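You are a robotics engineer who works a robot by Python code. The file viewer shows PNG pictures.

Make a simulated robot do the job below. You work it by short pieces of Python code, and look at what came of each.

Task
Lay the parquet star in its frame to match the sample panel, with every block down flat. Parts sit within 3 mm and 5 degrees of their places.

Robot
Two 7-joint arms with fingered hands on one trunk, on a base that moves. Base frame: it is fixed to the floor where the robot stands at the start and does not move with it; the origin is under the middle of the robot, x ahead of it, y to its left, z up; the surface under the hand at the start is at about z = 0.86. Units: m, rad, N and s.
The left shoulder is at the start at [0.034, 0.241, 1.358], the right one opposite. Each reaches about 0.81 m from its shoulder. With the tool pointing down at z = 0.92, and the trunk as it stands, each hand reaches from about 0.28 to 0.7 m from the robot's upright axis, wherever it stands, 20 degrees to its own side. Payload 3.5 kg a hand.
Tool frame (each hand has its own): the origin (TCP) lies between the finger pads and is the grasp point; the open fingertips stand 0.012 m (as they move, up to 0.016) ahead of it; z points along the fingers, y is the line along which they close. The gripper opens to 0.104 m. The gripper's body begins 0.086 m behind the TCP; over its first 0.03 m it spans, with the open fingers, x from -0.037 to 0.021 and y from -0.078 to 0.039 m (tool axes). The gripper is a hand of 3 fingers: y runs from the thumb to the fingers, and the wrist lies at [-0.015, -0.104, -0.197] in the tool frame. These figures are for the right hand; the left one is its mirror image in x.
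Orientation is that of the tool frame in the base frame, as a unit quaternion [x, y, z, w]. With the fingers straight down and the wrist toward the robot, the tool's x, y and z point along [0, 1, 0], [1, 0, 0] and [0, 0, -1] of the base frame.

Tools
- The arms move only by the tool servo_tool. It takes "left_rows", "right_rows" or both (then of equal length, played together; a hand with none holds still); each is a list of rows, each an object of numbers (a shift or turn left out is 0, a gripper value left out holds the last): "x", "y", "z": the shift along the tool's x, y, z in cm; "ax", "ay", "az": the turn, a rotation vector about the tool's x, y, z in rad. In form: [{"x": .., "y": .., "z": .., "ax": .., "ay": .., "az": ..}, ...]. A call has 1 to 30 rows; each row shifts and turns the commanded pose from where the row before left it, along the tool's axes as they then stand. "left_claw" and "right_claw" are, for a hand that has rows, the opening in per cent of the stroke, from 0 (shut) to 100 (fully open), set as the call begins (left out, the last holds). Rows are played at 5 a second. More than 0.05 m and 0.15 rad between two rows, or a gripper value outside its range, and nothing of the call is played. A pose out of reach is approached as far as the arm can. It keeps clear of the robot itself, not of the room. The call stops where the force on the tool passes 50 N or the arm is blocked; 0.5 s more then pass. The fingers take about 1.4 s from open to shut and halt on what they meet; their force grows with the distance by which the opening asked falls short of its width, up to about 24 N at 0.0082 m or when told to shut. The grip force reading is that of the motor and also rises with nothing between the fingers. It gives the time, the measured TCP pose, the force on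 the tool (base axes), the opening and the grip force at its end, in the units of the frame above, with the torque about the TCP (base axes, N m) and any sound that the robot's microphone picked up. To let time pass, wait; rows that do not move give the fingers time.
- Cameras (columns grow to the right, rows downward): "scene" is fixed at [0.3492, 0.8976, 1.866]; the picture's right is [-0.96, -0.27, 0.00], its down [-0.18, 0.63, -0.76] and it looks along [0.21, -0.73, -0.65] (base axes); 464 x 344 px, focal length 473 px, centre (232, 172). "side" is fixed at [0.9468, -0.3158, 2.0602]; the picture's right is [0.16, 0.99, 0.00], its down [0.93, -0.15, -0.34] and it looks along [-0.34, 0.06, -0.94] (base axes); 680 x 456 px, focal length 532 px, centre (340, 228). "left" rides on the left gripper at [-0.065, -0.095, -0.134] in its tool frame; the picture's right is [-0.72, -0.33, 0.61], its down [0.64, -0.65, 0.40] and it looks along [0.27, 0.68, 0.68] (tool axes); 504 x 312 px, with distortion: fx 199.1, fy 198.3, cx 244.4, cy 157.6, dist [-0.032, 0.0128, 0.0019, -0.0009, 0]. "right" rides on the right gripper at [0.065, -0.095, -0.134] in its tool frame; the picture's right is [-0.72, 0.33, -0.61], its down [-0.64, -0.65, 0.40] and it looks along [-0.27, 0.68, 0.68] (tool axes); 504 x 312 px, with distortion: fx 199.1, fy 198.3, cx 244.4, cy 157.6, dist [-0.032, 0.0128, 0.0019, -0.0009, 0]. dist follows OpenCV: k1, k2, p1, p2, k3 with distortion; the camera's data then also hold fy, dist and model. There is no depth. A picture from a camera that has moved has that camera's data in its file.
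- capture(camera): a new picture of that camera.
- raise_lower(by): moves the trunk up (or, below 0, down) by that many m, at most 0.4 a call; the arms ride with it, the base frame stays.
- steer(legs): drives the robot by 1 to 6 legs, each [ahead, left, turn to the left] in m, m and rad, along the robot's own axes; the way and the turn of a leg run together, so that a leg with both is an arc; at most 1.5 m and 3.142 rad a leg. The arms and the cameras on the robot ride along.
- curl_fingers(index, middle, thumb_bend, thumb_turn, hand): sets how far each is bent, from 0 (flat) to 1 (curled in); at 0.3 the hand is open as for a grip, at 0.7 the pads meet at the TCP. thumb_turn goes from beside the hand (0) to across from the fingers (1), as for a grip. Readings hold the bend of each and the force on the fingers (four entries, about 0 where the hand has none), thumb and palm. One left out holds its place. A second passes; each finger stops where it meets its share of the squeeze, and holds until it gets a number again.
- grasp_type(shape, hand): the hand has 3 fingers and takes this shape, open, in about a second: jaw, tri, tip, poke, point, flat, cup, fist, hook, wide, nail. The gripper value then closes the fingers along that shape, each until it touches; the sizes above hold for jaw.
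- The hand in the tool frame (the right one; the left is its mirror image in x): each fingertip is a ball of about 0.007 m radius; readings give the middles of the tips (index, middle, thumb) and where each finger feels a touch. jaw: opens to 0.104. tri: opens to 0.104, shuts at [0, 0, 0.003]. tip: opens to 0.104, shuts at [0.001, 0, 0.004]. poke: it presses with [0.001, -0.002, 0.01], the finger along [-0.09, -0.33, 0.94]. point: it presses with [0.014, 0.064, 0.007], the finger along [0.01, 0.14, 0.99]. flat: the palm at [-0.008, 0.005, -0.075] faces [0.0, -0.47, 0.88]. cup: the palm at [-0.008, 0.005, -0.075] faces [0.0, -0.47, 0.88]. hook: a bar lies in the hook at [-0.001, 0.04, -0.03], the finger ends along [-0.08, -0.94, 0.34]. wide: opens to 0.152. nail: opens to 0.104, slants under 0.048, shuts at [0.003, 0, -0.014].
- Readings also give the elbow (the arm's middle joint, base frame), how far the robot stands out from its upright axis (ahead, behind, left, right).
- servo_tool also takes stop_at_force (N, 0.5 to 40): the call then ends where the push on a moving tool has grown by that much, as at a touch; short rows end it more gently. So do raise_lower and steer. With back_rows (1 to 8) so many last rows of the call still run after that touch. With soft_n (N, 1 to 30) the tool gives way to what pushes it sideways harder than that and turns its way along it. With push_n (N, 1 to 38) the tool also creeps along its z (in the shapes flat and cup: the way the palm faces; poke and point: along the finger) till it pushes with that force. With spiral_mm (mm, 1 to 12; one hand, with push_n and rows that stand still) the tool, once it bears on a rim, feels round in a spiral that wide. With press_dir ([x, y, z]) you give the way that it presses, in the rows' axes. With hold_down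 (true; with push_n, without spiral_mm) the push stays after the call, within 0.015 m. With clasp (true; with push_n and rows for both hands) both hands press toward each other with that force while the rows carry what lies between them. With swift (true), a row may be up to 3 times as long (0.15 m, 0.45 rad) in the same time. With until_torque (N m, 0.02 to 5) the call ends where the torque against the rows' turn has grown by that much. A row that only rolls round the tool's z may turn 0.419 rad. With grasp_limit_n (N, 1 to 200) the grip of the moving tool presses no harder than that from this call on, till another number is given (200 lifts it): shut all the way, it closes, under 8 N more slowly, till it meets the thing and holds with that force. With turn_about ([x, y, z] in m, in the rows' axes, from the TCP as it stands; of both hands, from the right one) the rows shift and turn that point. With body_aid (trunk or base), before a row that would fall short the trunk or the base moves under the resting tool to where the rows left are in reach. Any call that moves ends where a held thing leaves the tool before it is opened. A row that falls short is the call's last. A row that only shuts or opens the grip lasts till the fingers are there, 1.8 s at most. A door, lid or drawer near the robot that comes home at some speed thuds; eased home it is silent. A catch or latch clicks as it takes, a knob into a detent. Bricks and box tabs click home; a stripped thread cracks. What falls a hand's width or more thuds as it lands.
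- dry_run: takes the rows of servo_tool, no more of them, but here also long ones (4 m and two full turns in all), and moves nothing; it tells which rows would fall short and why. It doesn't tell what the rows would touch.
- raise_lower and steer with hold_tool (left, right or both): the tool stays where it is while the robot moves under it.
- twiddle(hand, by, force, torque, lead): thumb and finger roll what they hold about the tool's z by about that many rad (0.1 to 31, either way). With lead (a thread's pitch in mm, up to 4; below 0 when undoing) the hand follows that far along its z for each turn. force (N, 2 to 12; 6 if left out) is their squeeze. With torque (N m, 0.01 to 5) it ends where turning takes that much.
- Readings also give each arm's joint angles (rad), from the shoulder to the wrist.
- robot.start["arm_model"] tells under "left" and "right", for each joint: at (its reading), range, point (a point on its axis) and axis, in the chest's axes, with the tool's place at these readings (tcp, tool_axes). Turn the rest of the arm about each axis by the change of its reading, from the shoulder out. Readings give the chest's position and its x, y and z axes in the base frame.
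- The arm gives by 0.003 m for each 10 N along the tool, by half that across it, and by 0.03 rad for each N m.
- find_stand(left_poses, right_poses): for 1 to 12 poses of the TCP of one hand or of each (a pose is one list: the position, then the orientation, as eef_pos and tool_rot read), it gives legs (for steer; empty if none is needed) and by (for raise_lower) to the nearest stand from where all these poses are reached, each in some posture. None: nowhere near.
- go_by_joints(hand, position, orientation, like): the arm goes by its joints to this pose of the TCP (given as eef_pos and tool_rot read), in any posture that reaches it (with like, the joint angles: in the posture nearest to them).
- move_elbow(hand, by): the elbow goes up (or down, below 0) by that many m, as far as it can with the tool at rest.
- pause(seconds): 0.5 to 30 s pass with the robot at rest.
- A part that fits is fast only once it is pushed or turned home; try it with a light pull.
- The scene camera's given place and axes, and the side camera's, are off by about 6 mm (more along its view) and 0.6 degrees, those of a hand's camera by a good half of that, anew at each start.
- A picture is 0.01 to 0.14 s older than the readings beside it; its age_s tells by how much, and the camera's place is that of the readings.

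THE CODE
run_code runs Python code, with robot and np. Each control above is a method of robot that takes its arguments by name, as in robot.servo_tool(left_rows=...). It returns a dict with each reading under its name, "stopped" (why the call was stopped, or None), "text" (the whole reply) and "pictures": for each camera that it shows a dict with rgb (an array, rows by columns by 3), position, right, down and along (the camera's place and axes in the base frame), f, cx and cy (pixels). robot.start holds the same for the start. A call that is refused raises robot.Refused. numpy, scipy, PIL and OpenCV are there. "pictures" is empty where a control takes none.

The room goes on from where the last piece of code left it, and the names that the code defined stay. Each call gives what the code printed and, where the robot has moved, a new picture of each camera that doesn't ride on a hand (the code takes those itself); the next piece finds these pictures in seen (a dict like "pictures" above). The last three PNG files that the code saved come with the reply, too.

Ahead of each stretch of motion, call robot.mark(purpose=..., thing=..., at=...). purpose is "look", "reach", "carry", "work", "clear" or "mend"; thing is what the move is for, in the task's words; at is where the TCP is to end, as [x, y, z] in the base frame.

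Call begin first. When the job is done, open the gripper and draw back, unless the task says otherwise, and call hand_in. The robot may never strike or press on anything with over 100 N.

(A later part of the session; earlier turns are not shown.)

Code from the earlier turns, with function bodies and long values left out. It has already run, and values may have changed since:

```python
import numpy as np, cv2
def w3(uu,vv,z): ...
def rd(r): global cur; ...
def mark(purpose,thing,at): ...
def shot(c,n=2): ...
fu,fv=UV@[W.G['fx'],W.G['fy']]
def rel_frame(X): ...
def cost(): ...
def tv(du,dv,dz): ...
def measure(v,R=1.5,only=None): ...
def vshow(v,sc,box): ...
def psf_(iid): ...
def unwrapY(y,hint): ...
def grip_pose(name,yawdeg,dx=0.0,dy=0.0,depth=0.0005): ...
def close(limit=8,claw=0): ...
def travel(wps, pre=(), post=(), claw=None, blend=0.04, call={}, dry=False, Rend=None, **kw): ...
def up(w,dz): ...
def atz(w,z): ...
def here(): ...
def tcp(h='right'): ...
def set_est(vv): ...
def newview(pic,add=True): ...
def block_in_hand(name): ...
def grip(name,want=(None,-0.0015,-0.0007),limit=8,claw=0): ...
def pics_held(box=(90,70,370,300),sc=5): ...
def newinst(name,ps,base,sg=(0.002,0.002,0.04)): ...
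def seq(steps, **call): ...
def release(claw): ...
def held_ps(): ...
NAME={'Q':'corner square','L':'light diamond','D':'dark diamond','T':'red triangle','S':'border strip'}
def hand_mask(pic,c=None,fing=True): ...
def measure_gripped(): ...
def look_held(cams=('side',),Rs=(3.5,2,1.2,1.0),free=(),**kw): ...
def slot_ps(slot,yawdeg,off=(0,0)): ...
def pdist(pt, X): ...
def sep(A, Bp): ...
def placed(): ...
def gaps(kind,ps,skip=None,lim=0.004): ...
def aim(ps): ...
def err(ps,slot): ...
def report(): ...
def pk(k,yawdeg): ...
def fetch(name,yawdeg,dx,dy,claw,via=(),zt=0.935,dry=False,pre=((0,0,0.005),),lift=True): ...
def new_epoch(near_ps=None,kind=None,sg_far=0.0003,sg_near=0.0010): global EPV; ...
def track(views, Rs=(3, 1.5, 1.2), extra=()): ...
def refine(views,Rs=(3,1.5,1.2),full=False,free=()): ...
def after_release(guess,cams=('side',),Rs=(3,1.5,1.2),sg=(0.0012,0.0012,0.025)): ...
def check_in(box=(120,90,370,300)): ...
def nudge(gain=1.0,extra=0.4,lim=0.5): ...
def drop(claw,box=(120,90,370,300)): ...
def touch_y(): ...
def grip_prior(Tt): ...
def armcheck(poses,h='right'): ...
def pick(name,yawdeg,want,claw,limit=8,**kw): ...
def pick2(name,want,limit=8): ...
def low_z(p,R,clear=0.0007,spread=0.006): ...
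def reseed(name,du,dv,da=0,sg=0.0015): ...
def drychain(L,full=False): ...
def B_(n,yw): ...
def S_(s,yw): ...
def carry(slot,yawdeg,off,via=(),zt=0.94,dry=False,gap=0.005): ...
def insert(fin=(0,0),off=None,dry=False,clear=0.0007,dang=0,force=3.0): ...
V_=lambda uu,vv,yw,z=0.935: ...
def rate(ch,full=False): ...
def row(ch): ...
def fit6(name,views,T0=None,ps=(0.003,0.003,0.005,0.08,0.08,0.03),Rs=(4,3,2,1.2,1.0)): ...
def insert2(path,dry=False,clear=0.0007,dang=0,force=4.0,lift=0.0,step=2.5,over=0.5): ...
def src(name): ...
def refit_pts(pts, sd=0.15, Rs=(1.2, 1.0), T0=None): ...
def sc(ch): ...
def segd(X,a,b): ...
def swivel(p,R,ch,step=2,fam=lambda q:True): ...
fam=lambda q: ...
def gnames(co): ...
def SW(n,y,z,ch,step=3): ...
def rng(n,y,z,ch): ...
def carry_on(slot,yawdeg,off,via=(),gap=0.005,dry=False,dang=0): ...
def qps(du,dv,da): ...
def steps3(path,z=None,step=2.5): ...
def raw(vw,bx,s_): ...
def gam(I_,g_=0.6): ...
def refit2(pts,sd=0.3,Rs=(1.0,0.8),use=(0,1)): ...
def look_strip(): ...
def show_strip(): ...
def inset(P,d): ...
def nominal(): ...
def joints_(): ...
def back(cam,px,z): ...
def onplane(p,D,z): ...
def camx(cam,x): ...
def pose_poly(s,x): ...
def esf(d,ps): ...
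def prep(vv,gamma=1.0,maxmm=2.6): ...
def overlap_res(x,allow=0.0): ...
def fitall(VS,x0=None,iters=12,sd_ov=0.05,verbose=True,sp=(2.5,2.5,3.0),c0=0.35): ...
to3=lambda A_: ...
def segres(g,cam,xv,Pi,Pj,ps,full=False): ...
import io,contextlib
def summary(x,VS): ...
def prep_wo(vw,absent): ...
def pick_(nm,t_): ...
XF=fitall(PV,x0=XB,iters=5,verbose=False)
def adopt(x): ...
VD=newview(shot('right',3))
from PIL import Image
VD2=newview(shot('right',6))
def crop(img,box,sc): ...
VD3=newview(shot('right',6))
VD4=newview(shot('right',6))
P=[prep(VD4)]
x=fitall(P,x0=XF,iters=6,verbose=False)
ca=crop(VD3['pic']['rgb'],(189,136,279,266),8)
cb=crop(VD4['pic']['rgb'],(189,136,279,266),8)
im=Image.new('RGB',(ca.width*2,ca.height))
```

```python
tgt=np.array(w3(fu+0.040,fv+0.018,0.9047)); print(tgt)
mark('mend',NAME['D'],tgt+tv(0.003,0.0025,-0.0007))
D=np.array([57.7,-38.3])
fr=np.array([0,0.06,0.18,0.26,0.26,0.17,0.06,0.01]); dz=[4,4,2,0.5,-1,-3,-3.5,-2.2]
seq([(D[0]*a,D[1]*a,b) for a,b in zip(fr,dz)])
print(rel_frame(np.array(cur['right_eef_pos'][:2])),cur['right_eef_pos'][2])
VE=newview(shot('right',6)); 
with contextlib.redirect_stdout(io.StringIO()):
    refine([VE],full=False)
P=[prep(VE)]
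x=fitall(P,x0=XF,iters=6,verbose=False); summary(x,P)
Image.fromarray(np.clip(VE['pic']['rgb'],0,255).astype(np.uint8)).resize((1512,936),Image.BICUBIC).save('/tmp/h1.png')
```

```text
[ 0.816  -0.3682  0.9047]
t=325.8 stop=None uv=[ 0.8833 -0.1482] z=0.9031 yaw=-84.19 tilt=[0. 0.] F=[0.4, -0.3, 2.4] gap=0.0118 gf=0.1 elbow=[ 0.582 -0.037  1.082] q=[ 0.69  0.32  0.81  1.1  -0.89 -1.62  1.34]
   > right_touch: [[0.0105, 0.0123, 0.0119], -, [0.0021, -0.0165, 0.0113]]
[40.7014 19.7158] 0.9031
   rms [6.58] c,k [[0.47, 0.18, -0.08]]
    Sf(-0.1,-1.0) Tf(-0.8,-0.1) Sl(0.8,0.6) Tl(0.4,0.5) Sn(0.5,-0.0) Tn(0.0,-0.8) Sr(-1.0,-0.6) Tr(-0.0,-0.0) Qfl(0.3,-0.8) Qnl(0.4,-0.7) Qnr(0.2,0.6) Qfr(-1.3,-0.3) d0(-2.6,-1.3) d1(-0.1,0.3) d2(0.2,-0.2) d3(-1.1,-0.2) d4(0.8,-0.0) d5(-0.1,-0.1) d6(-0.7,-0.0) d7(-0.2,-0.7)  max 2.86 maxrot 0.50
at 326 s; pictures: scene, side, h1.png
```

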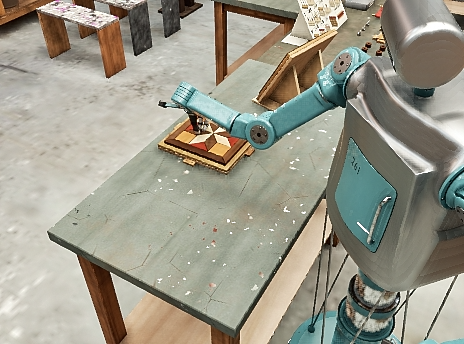

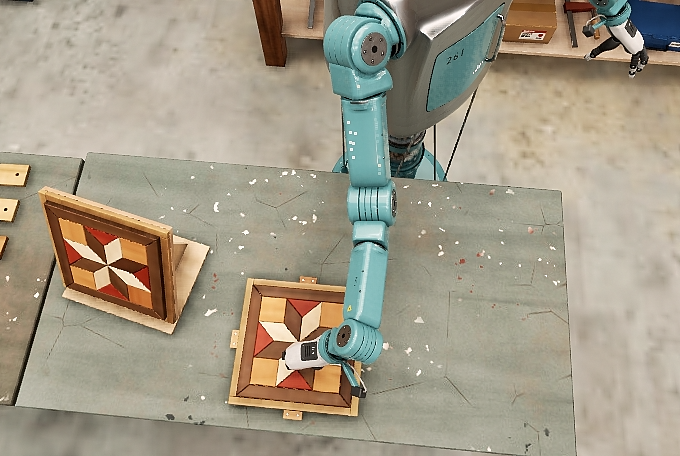

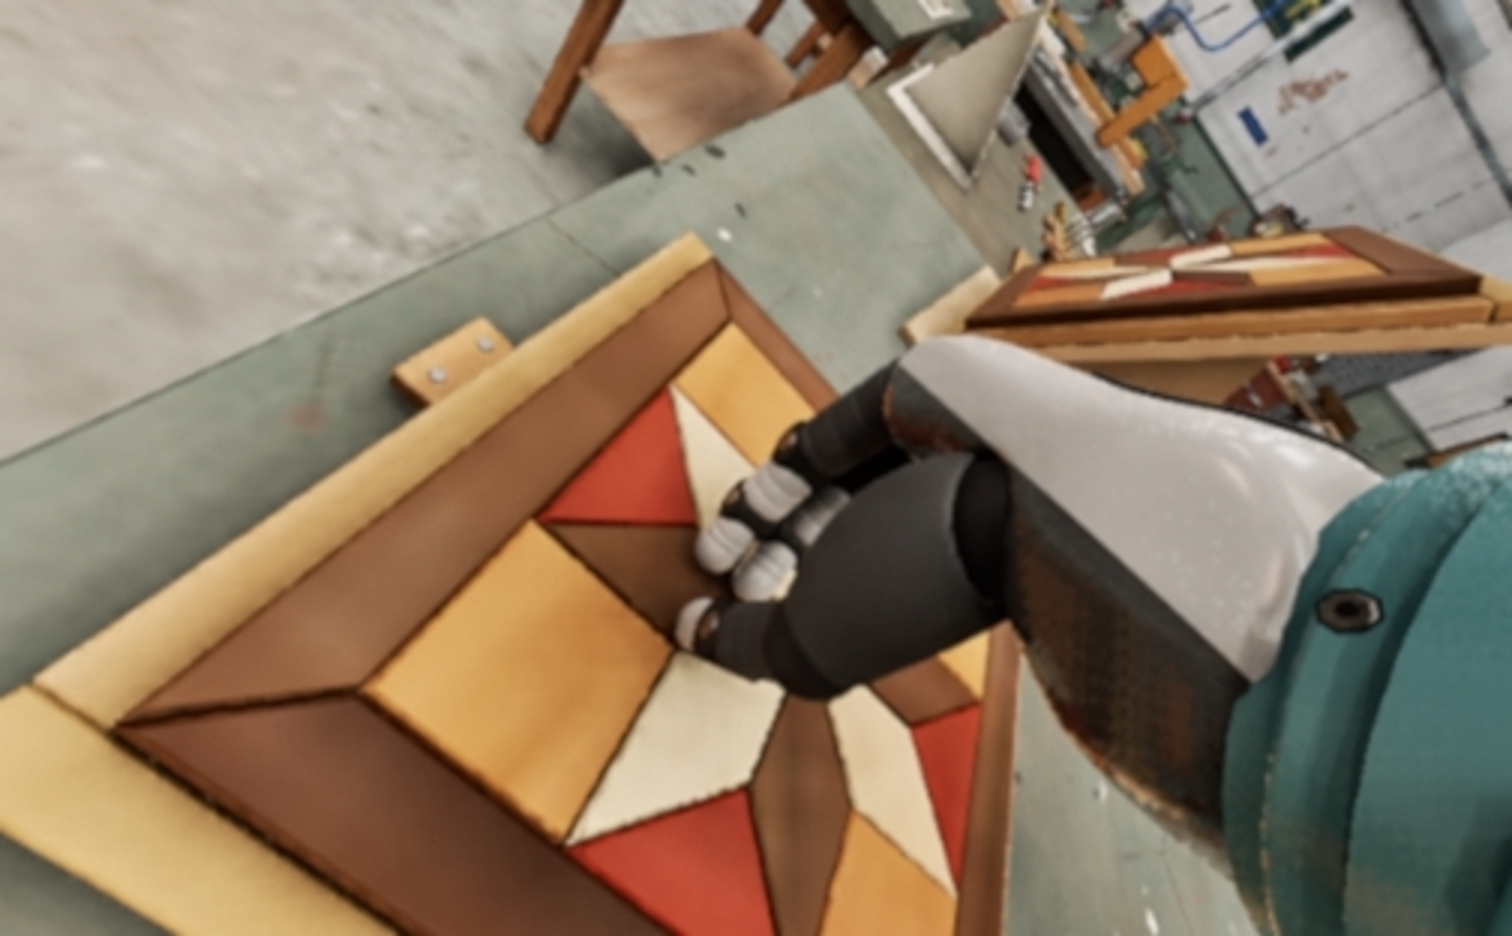

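```python
print(cur['right_finger forces'])
r=seq([(0,0,0)]+[(0.74,0.46,0)]*5+[(0,0,0),(0,0,0)],push_n=3.5)
print(cur['right_contact_force'],cur['right_finger forces'],cur['right_fingertips'])
print(rel_frame(np.array(cur['right_eef_pos'][:2])),cur['right_eef_pos'][2])
VE2=newview(shot('right',6)); 
with contextlib.redirect_stdout(io.StringIO()):
    refine([VE2],full=False)
P=[prep(VE2)]
x=fitall(P,x0=XF,iters=7,verbose=False); summary(x,P)
ca=crop(VE['pic']['rgb'],(165,115,275,245),7); cb=crop(VE2['pic']['rgb'],(167,118,277,248),7)
im=Image.new('RGB',(ca.width*2,ca.height)); im.paste(ca,(0,0)); im.paste(cb,(ca.width,0)); im.save('/tmp/cmp.png')
```

```text
[1.5, 0.0, 0.0, 0.0, 0.4, 0.1]
t=327.9 stop=None uv=[ 0.8865 -0.1467] z=0.9040 yaw=-84.19 tilt=[-0.11  0.01] F=[-0.1, 0.1, 1.9] gap=0.0099 gf=0.1 elbow=[ 0.579 -0.038  1.082] q=[ 0.7   0.33  0.81  1.07 -0.89 -1.61  1.36]
   > right_touch: [[0.0102, 0.0122, 0.012], -, [0.0047, -0.0166, 0.0115]]
[-0.1, 0.1, 1.9] [2.2, 0.0, 0.1, 0.1, 0.6, 0.1] [[0.0062, 0.0126, 0.0045], [-0.0107, 0.0118, 0.0043], [0.0003, -0.0131, 0.0025]]
[43.9108 21.2778] 0.904
   rms [6.77] c,k [[0.47, 0.17, -0.07]]
    Sf(-0.1,-1.0) Tf(-0.8,-0.1) Sl(0.8,0.4) Tl(0.5,0.4) Sn(0.6,-0.0) Tn(0.1,-0.9) Sr(-1.0,-0.6) Tr(-0.1,-0.1) Qfl(0.3,-0.7) Qnl(0.4,-0.8) Qnr(0.5,0.7) Qfr(-1.2,-0.1) d0(-1.9,-1.2) d1(-0.0,0.1) d2(0.2,-0.5) d3(-0.6,-0.5) d4(1.4,-0.0) d5(-0.0,-0.7) d6(-0.6,-0.3) d7(-0.4,-0.7)  max 2.27 maxrot 0.44
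at 328 s; pictures: scene, side, cmp.png
```

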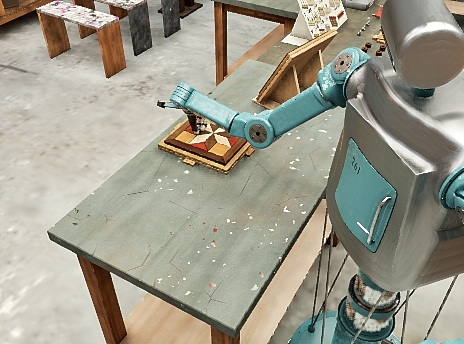

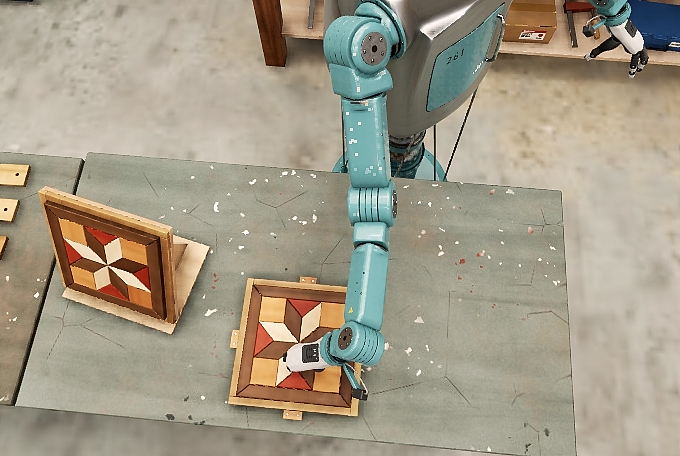

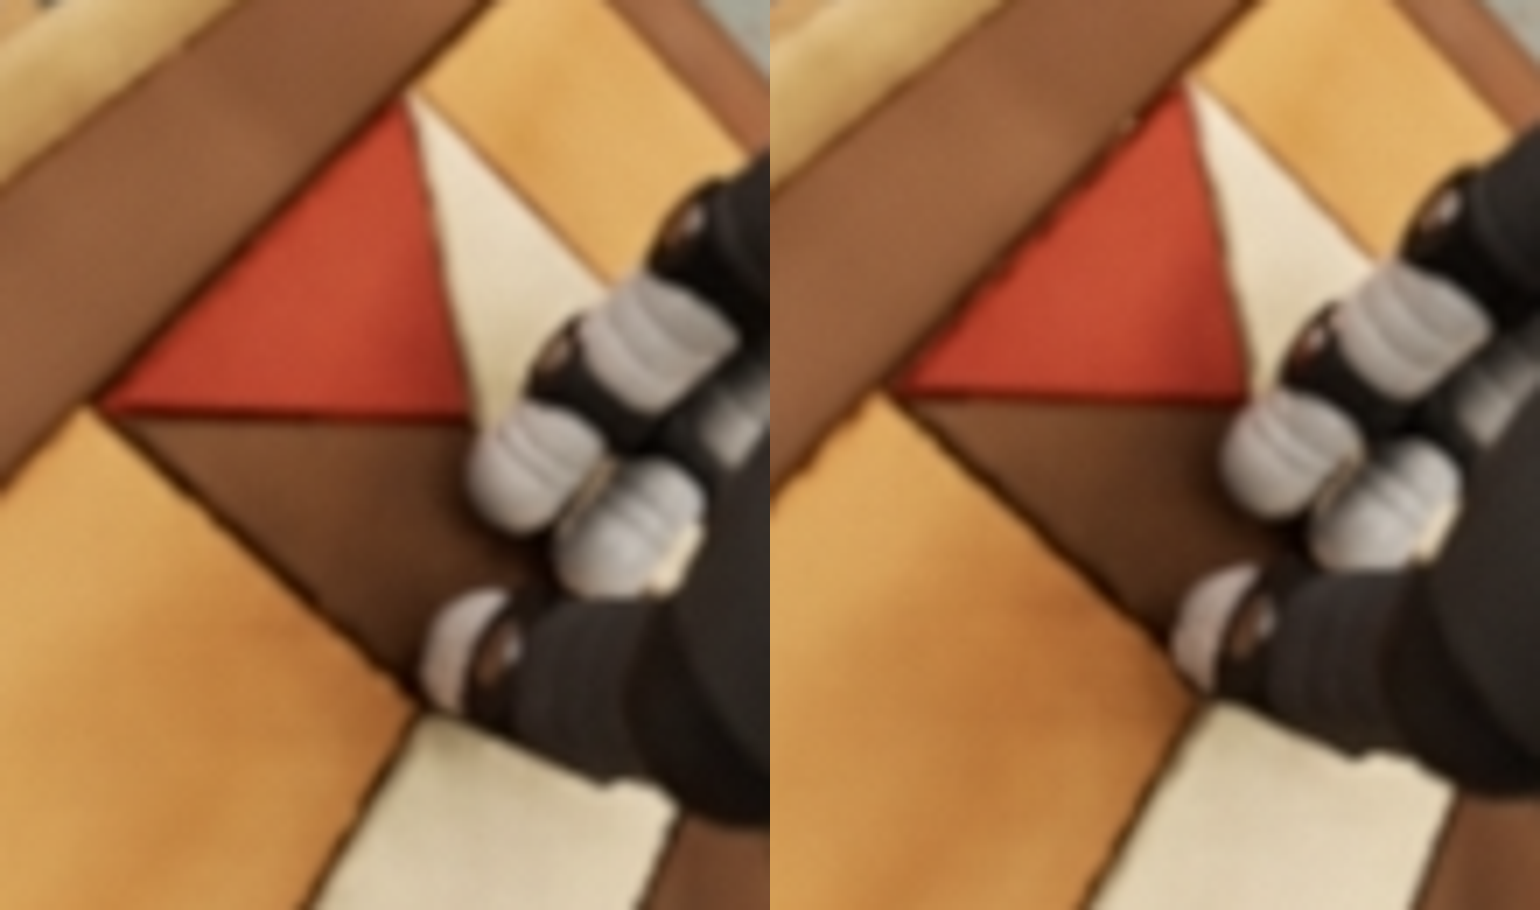

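```python
r=seq([(0.75,0.47,0)]*3+[(0,0,0),(0,0,0)],push_n=3.5)
print(cur['right_contact_force'],cur['right_finger forces'],cur['right_fingertips'])
print(rel_frame(np.array(cur['right_eef_pos'][:2])),cur['right_eef_pos'][2])
VE3=newview(shot('right',6)); 
with contextlib.redirect_stdout(io.StringIO()):
    refine([VE3],full=False)
P=[prep(VE3)]
x=fitall(P,x0=XF,iters=7,verbose=False); summary(x,P)
ca=crop(VE2['pic']['rgb'],(167,118,277,248),7); cb=crop(VE3['pic']['rgb'],(169,120,279,250),7)
im=Image.new('RGB',(ca.width*2,ca.height)); im.paste(ca,(0,0)); im.paste(cb,(ca.width,0)); im.save('/tmp/cmp.png')
```

```text
t=329.1 stop=None uv=[ 0.8878 -0.1455] z=0.9048 yaw=-84.30 tilt=[-0.23  0.02] F=[-1.5, -0.7, 5.4] gap=0.0097 gf=0.1 elbow=[ 0.585 -0.038  1.084] q=[ 0.71  0.33  0.8   1.05 -0.9  -1.61  1.37]
   > right_touch: [[0.0086, 0.0121, 0.0117], -, -]
[-1.5, -0.7, 5.4] [5.0, 0.1, 0.1, 0.0, 0.1, 0.0] [[0.0062, 0.0126, 0.0045], [-0.0107, 0.0118, 0.0043], [0.0003, -0.0131, 0.0025]]
[45.2566 22.4563] 0.9048
   rms [6.57] c,k [[0.44, 0.14, -0.07]]
    Sf(-0.1,-1.0) Tf(-0.5,-0.5) Sl(0.9,0.2) Tl(0.3,0.1) Sn(0.2,0.2) Tn(-0.2,-1.4) Sr(-1.0,-0.6) Tr(0.0,0.0) Qfl(0.4,-0.2) Qnl(-0.0,-1.1) Qnr(0.5,0.4) Qfr(-1.0,-0.2) d0(-1.6,-1.1) d1(-0.1,0.2) d2(-0.3,-0.5) d3(-1.1,-0.7) d4(1.0,-0.2) d5(0.1,-0.2) d6(-0.4,-0.2) d7(-0.4,-0.6)  max 1.97 maxrot 0.55
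at 329 s; pictures: scene, side, cmp.png
```

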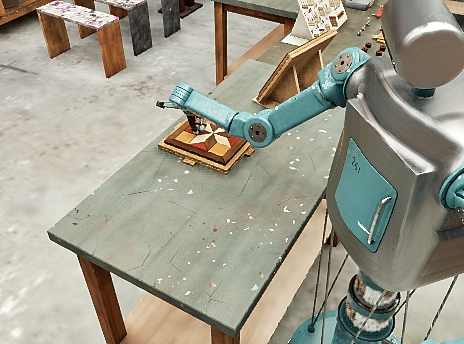

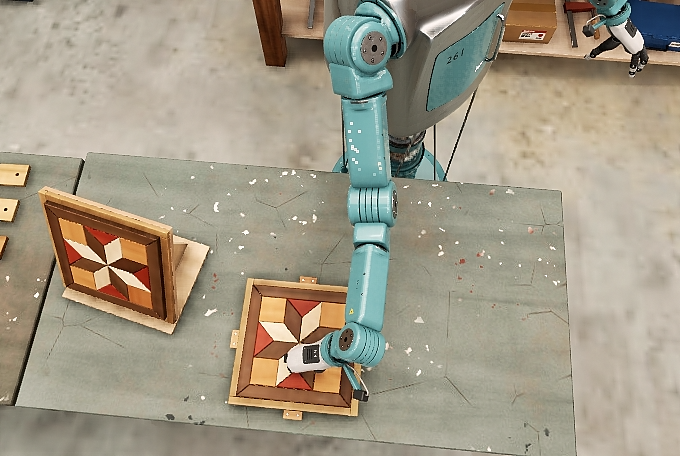

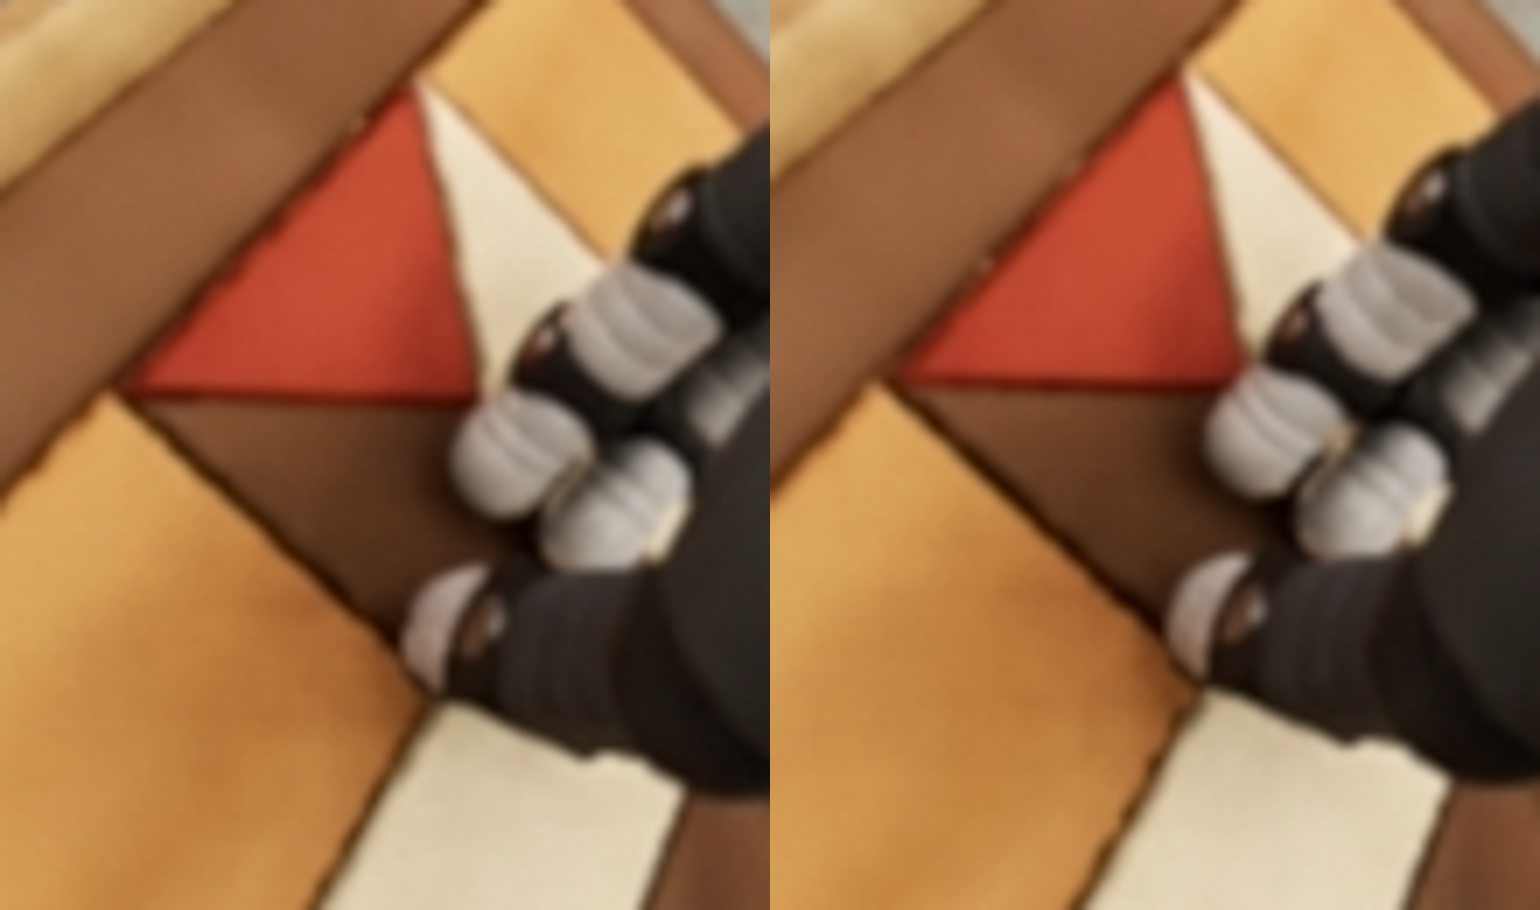

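```python
r=seq([(0.66,0.52,0)]*3+[(0,0,0),(0,0,0)])
print(cur['right_contact_force'],cur['right_finger forces'],cur['right_fingertips'])
print(rel_frame(np.array(cur['right_eef_pos'][:2])),cur['right_eef_pos'][2])
VE4=newview(shot('right',6)); 
with contextlib.redirect_stdout(io.StringIO()):
    refine([VE4],full=False)
P=[prep(VE4)]
x=fitall(P,x0=XF,iters=7,verbose=False); summary(x,P)
ca=crop(VE3['pic']['rgb'],(169,120,279,250),7); cb=crop(VE4['pic']['rgb'],(171,121,281,251),7)
im=Image.new('RGB',(ca.width*2,ca.height)); im.paste(ca,(0,0)); im.paste(cb,(ca.width,0)); im.save('/tmp/cmp.png')
```

```text
t=330.6 stop=None uv=[ 0.889  -0.1423] z=0.9033 yaw=-84.30 tilt=[-0.11  0.12] F=[-0.5, -1.5, 2.6] gap=0.0111 gf=0.0 elbow=[ 0.585 -0.037  1.088] q=[ 0.72  0.34  0.8   1.04 -0.9  -1.61  1.37]
   > right_touch: [[0.0105, 0.0138, 0.0124], -, -]
[-0.5, -1.5, 2.6] [2.6, 0.0, 0.1, 0.0, 0.3, 0.0] [[0.0064, 0.0126, 0.0033], [-0.0107, 0.0118, 0.0043], [0.0003, -0.0131, 0.0025]]
[46.4838 25.671 ] 0.9033
   rms [6.69] c,k [[0.44, 0.15, -0.09]]
    Sf(-0.4,-1.0) Tf(-0.8,-0.2) Sl(0.3,0.6) Tl(0.1,0.0) Sn(0.3,-0.0) Tn(-0.2,-1.4) Sr(-1.0,-0.6) Tr(-0.1,-0.1) Qfl(0.4,0.4) Qnl(-0.2,-1.3) Qnr(0.2,0.5) Qfr(-1.3,-0.2) d0(-1.5,-1.0) d1(-0.2,0.1) d2(-0.5,-0.6) d3(-1.2,-0.7) d4(1.1,-0.2) d5(-0.1,-0.6) d6(-0.6,-0.4) d7(-0.5,-0.7)  max 1.81 maxrot 0.61
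at 331 s; pictures: scene, side, cmp.png
```

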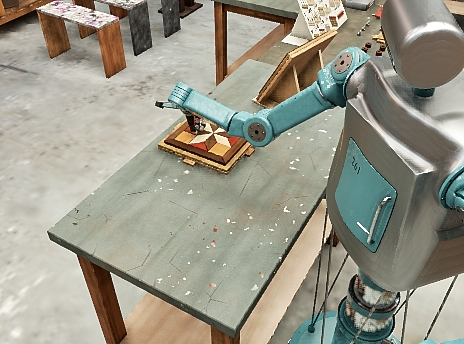

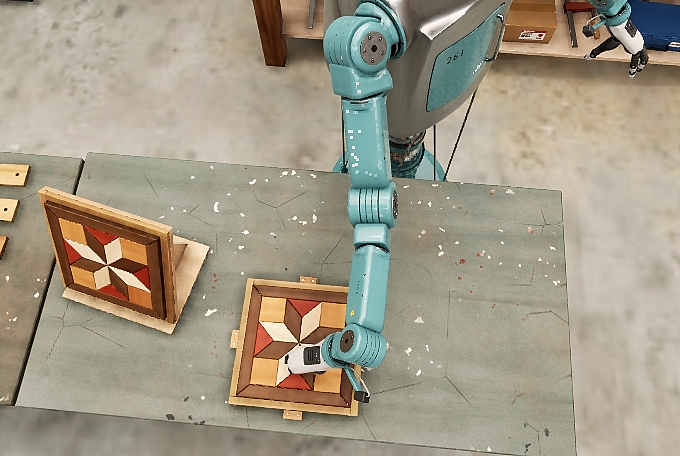

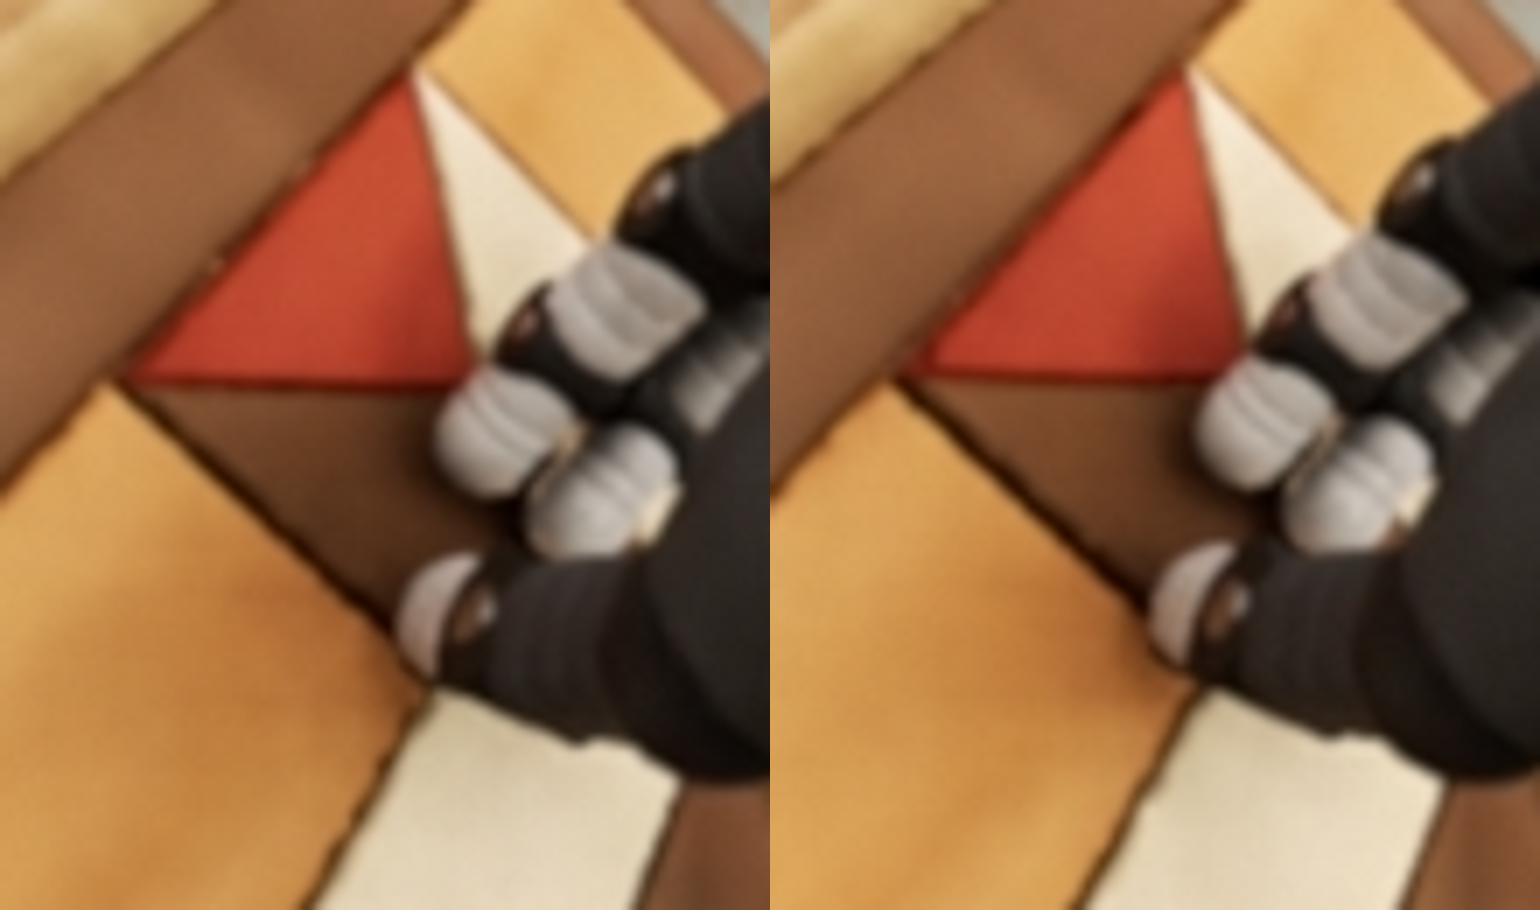

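```python
mark('clear','parquet star',np.array(w3(0.72,-0.125,0.965)))
seq([(0,0,3),(0,0,6)])
travel([atz(here(),0.94),V_(0.72,-0.125,-84,0.965)],claw=45)
VH=newview(shot('right',6))
with contextlib.redirect_stdout(io.StringIO()):
    refine([VH],full=False)
VS=newview(shot('side',8))
P=[prep(VH),prep(VS)]; P[1]['w']=0.5
xN=fitall(P,x0=XF,iters=8,verbose=False); summary(xN,P)
Image.fromarray(np.clip(VH['pic']['rgb'],0,255).astype(np.uint8)).resize((1512,936),Image.BICUBIC).save('/tmp/h1.png')
crop(VS['pic']['rgb'],(20,170,400,440),4).save('/tmp/s1.png')
```

```text
t=331.5 stop=None uv=[ 0.8913 -0.1425] z=0.9119 yaw=-84.08 tilt=[0. 0.] F=[0.3, -0.2, -0.9] gap=0.0107 gf=0.0 elbow=[ 0.586 -0.038  1.088] q=[ 0.72  0.34  0.8   1.06 -0.9  -1.63  1.35]
t=333.2 stop=None uv=[ 0.719  -0.1251] z=0.9613 yaw=-84.08 tilt=[-0.25 -0.33] F=[-0.4, 0.0, 0.6] gap=0.0462 gf=0.2 elbow=[ 0.454 -0.019  1.015] q=[ 0.36 -0.03  0.74  2.03 -0.99 -1.98  1.05]
   rows 7 miss mm [-1.02  0.15 -3.7 ] yaw deg -0.08
   rms [6.59, 21.24] c,k [[0.26, 0.19, -0.21], [0.31, 0.2, -0.34]]
    Sf(-0.0,0.2) Tf(-1.2,-1.2) Sl(0.9,0.7) Tl(0.6,-0.3) Sn(-0.7,-0.6) Tn(-0.3,-0.9) Sr(-0.6,-0.7) Tr(-1.2,-0.6) Qfl(0.4,0.4) Qnl(-0.3,-1.1) Qnr(-0.4,-0.9) Qfr(-1.6,-0.2) d0(-1.4,-1.3) d1(-0.5,-0.6) d2(0.2,-1.2) d3(-1.1,-1.1) d4(-0.5,-1.5) d5(-0.5,-0.6) d6(-1.1,-0.2) d7(-1.5,-0.7)  max 1.89 maxrot 0.38
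at 333 s; pictures: scene, side, h1.png, s1.png
```

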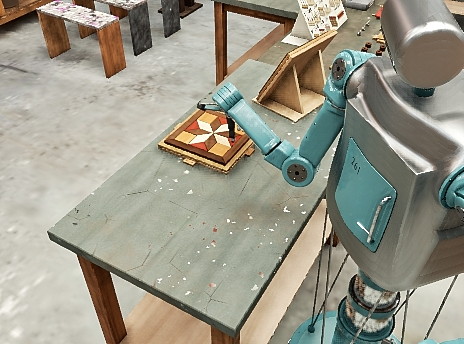

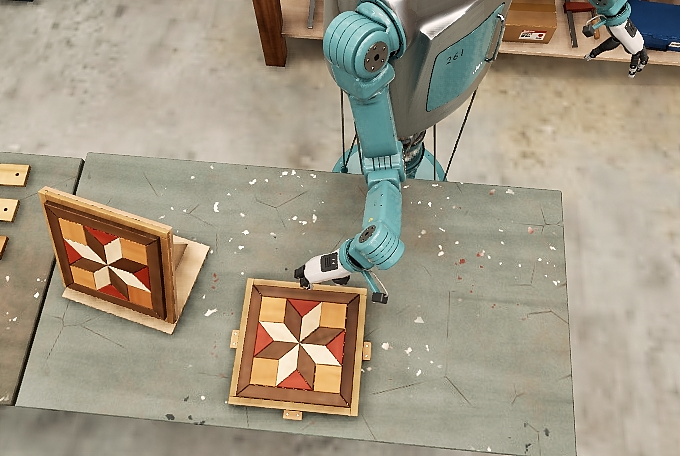

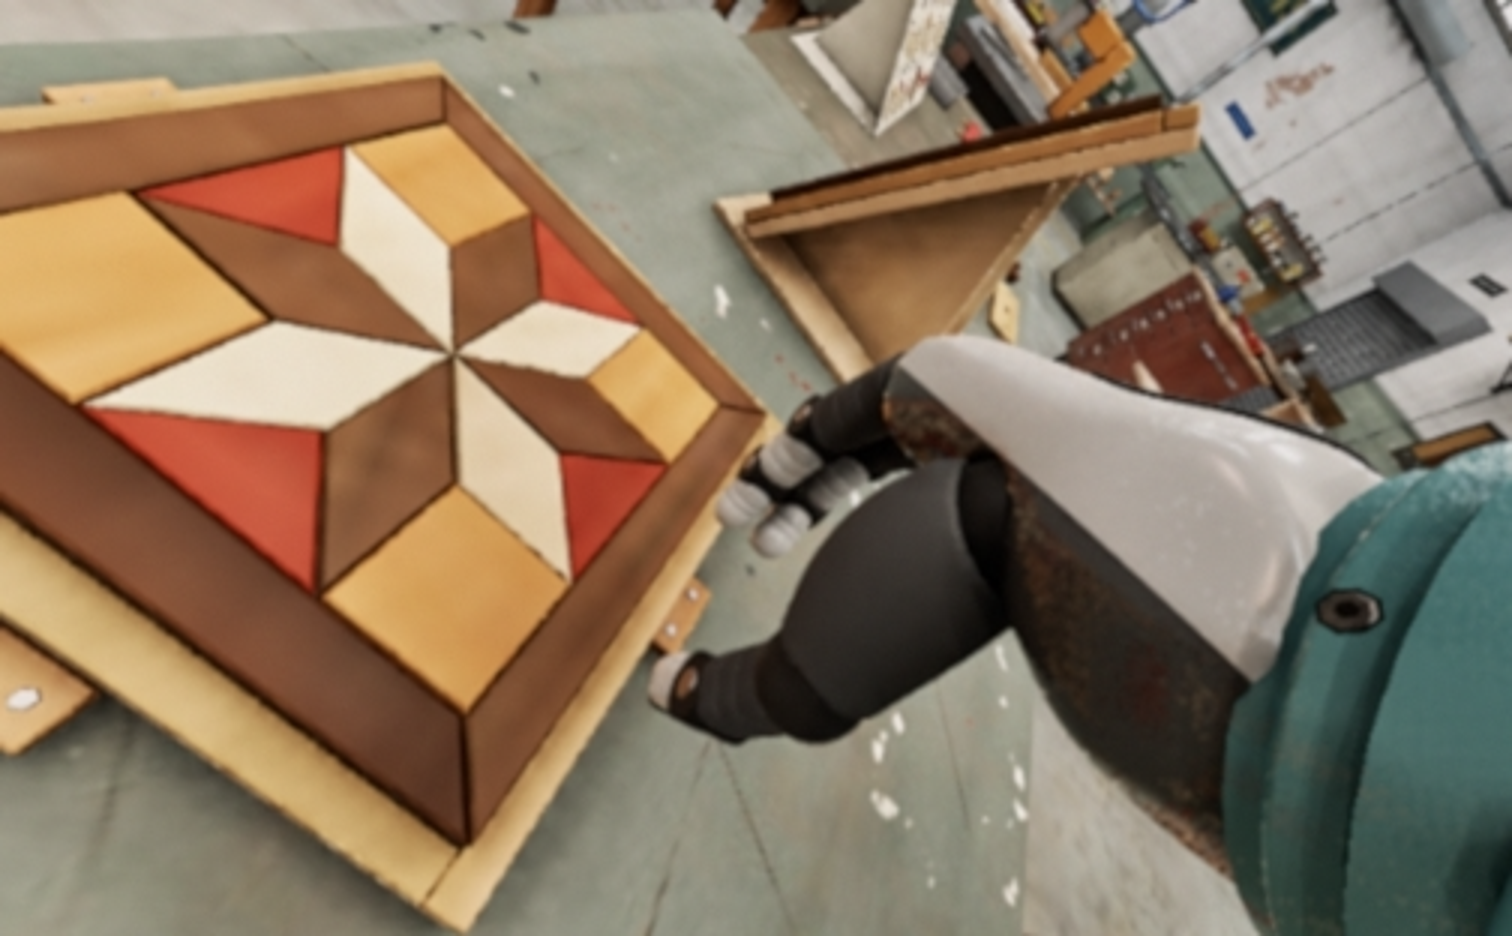

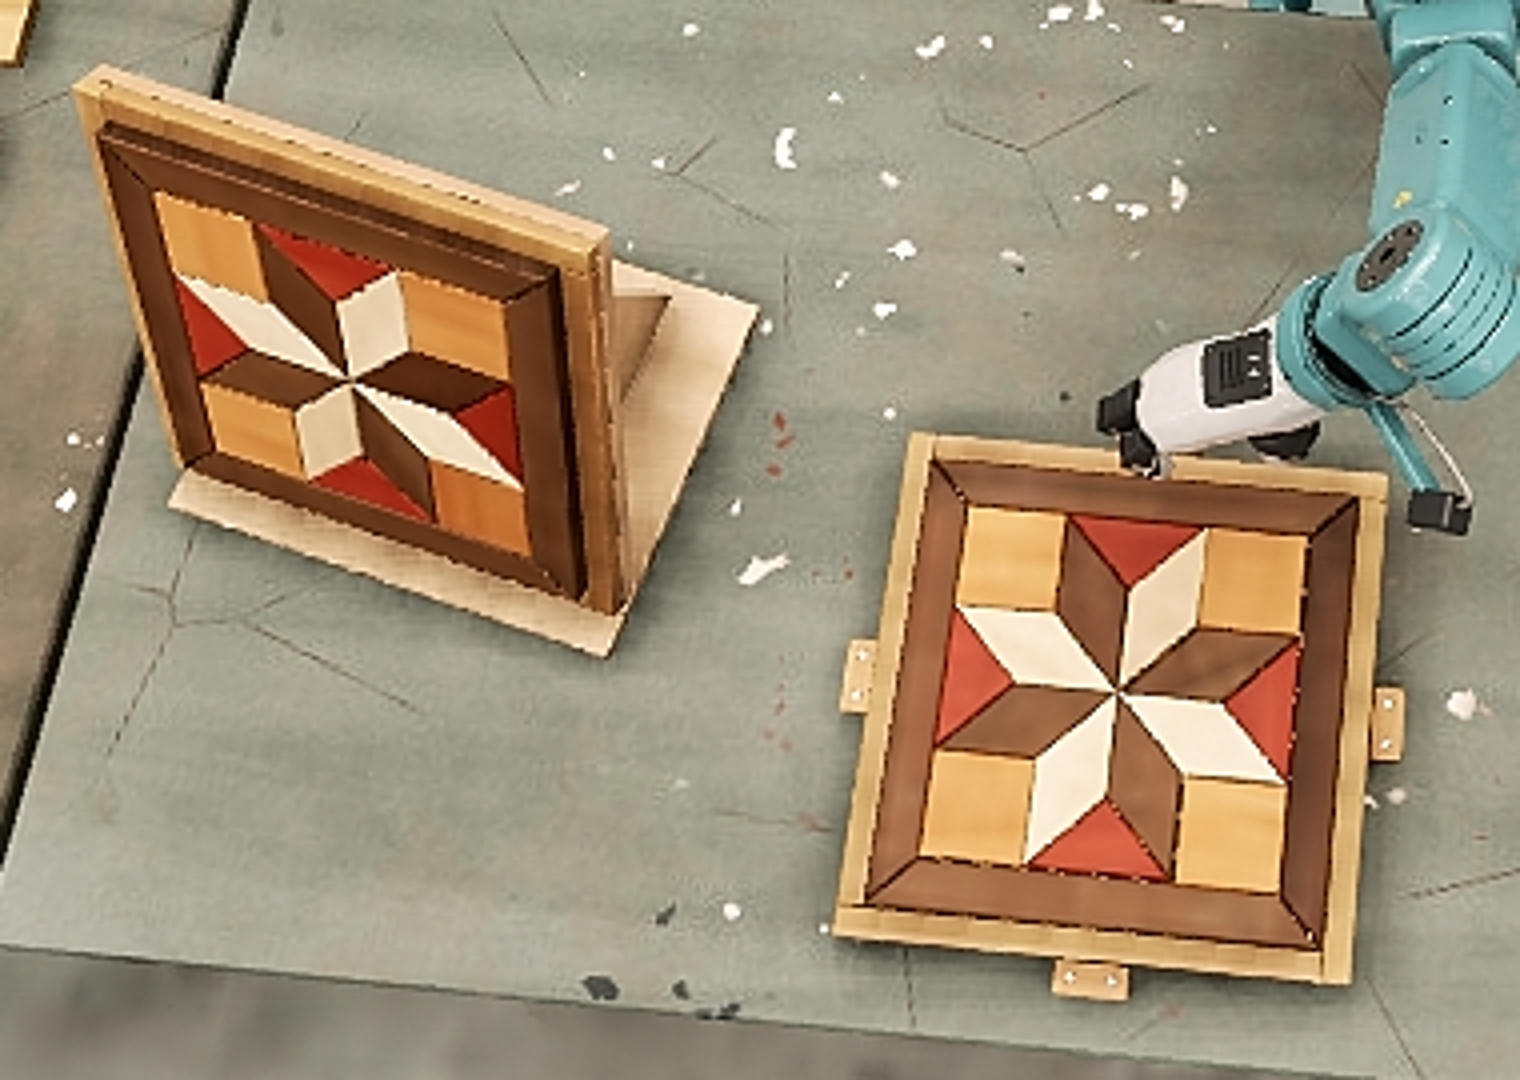

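```python
tg=V_(0.62,-0.10,-84,1.03)
print(travel([tg],claw=100,dry=True))
```

```text
NOT MOVED: 6 every row is in reach elbow min z 1.016 panel 0.242 ik err 0.0019 elbow end [0.4  0.07 1.04]
None
at 333 s; pictures: scene, side
```

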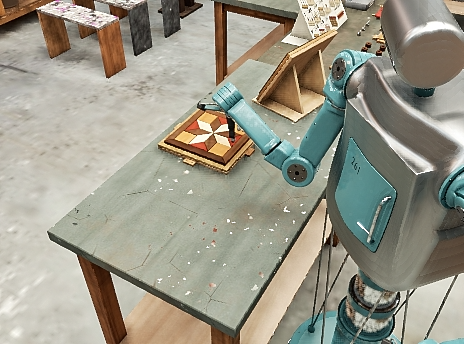

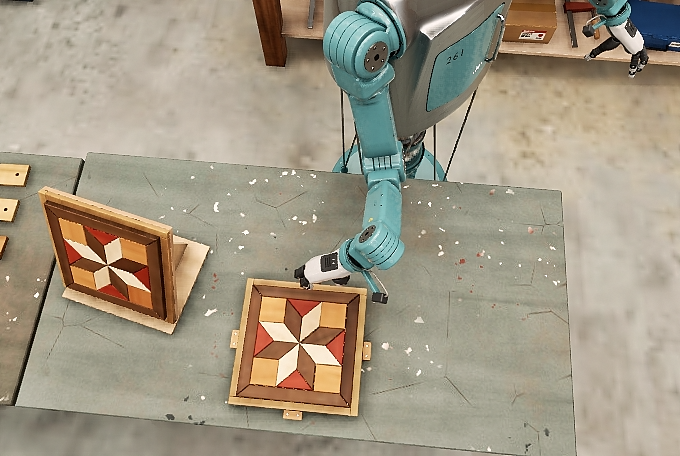

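```python
mark('clear','parquet star',np.array(w3(0.62,-0.10,1.03)))
travel([tg],claw=100)
s=shot('side',8)
crop(s['rgb'],(20,170,400,440),4).save('/tmp/s1.png')
c_=shot('scene',8)
crop(c_['rgb'],(140,80,280,190),8).save('/tmp/c1.png')
pic=shot('right',4)
Image.fromarray(np.clip(pic['rgb'],0,255).astype(np.uint8)).resize((1512,936),Image.BICUBIC).save('/tmp/h1.png')
print(cur['right_finger_gap'],cur['left_finger_gap'],cur['right_contact_force'])
```

```text
t=337.1 stop=None uv=[ 0.6211 -0.1009] z=1.0312 yaw=-83.96 tilt=[ 0.11 -0.01] F=[1.1, 0.8, 0.4] gap=0.0963 gf=0.0 elbow=[0.486 0.152 1.434] q=[ 2.22 -0.34  2.46  2.45 -2.49 -0.26  1.34]
   rows 6 miss mm [ 0.82 -1.12  1.2 ] yaw deg 0.04
0.0963 0.1037 [1.1, 0.8, 0.4]
at 351 s; pictures: scene, side, s1.png, c1.png, h1.png
```

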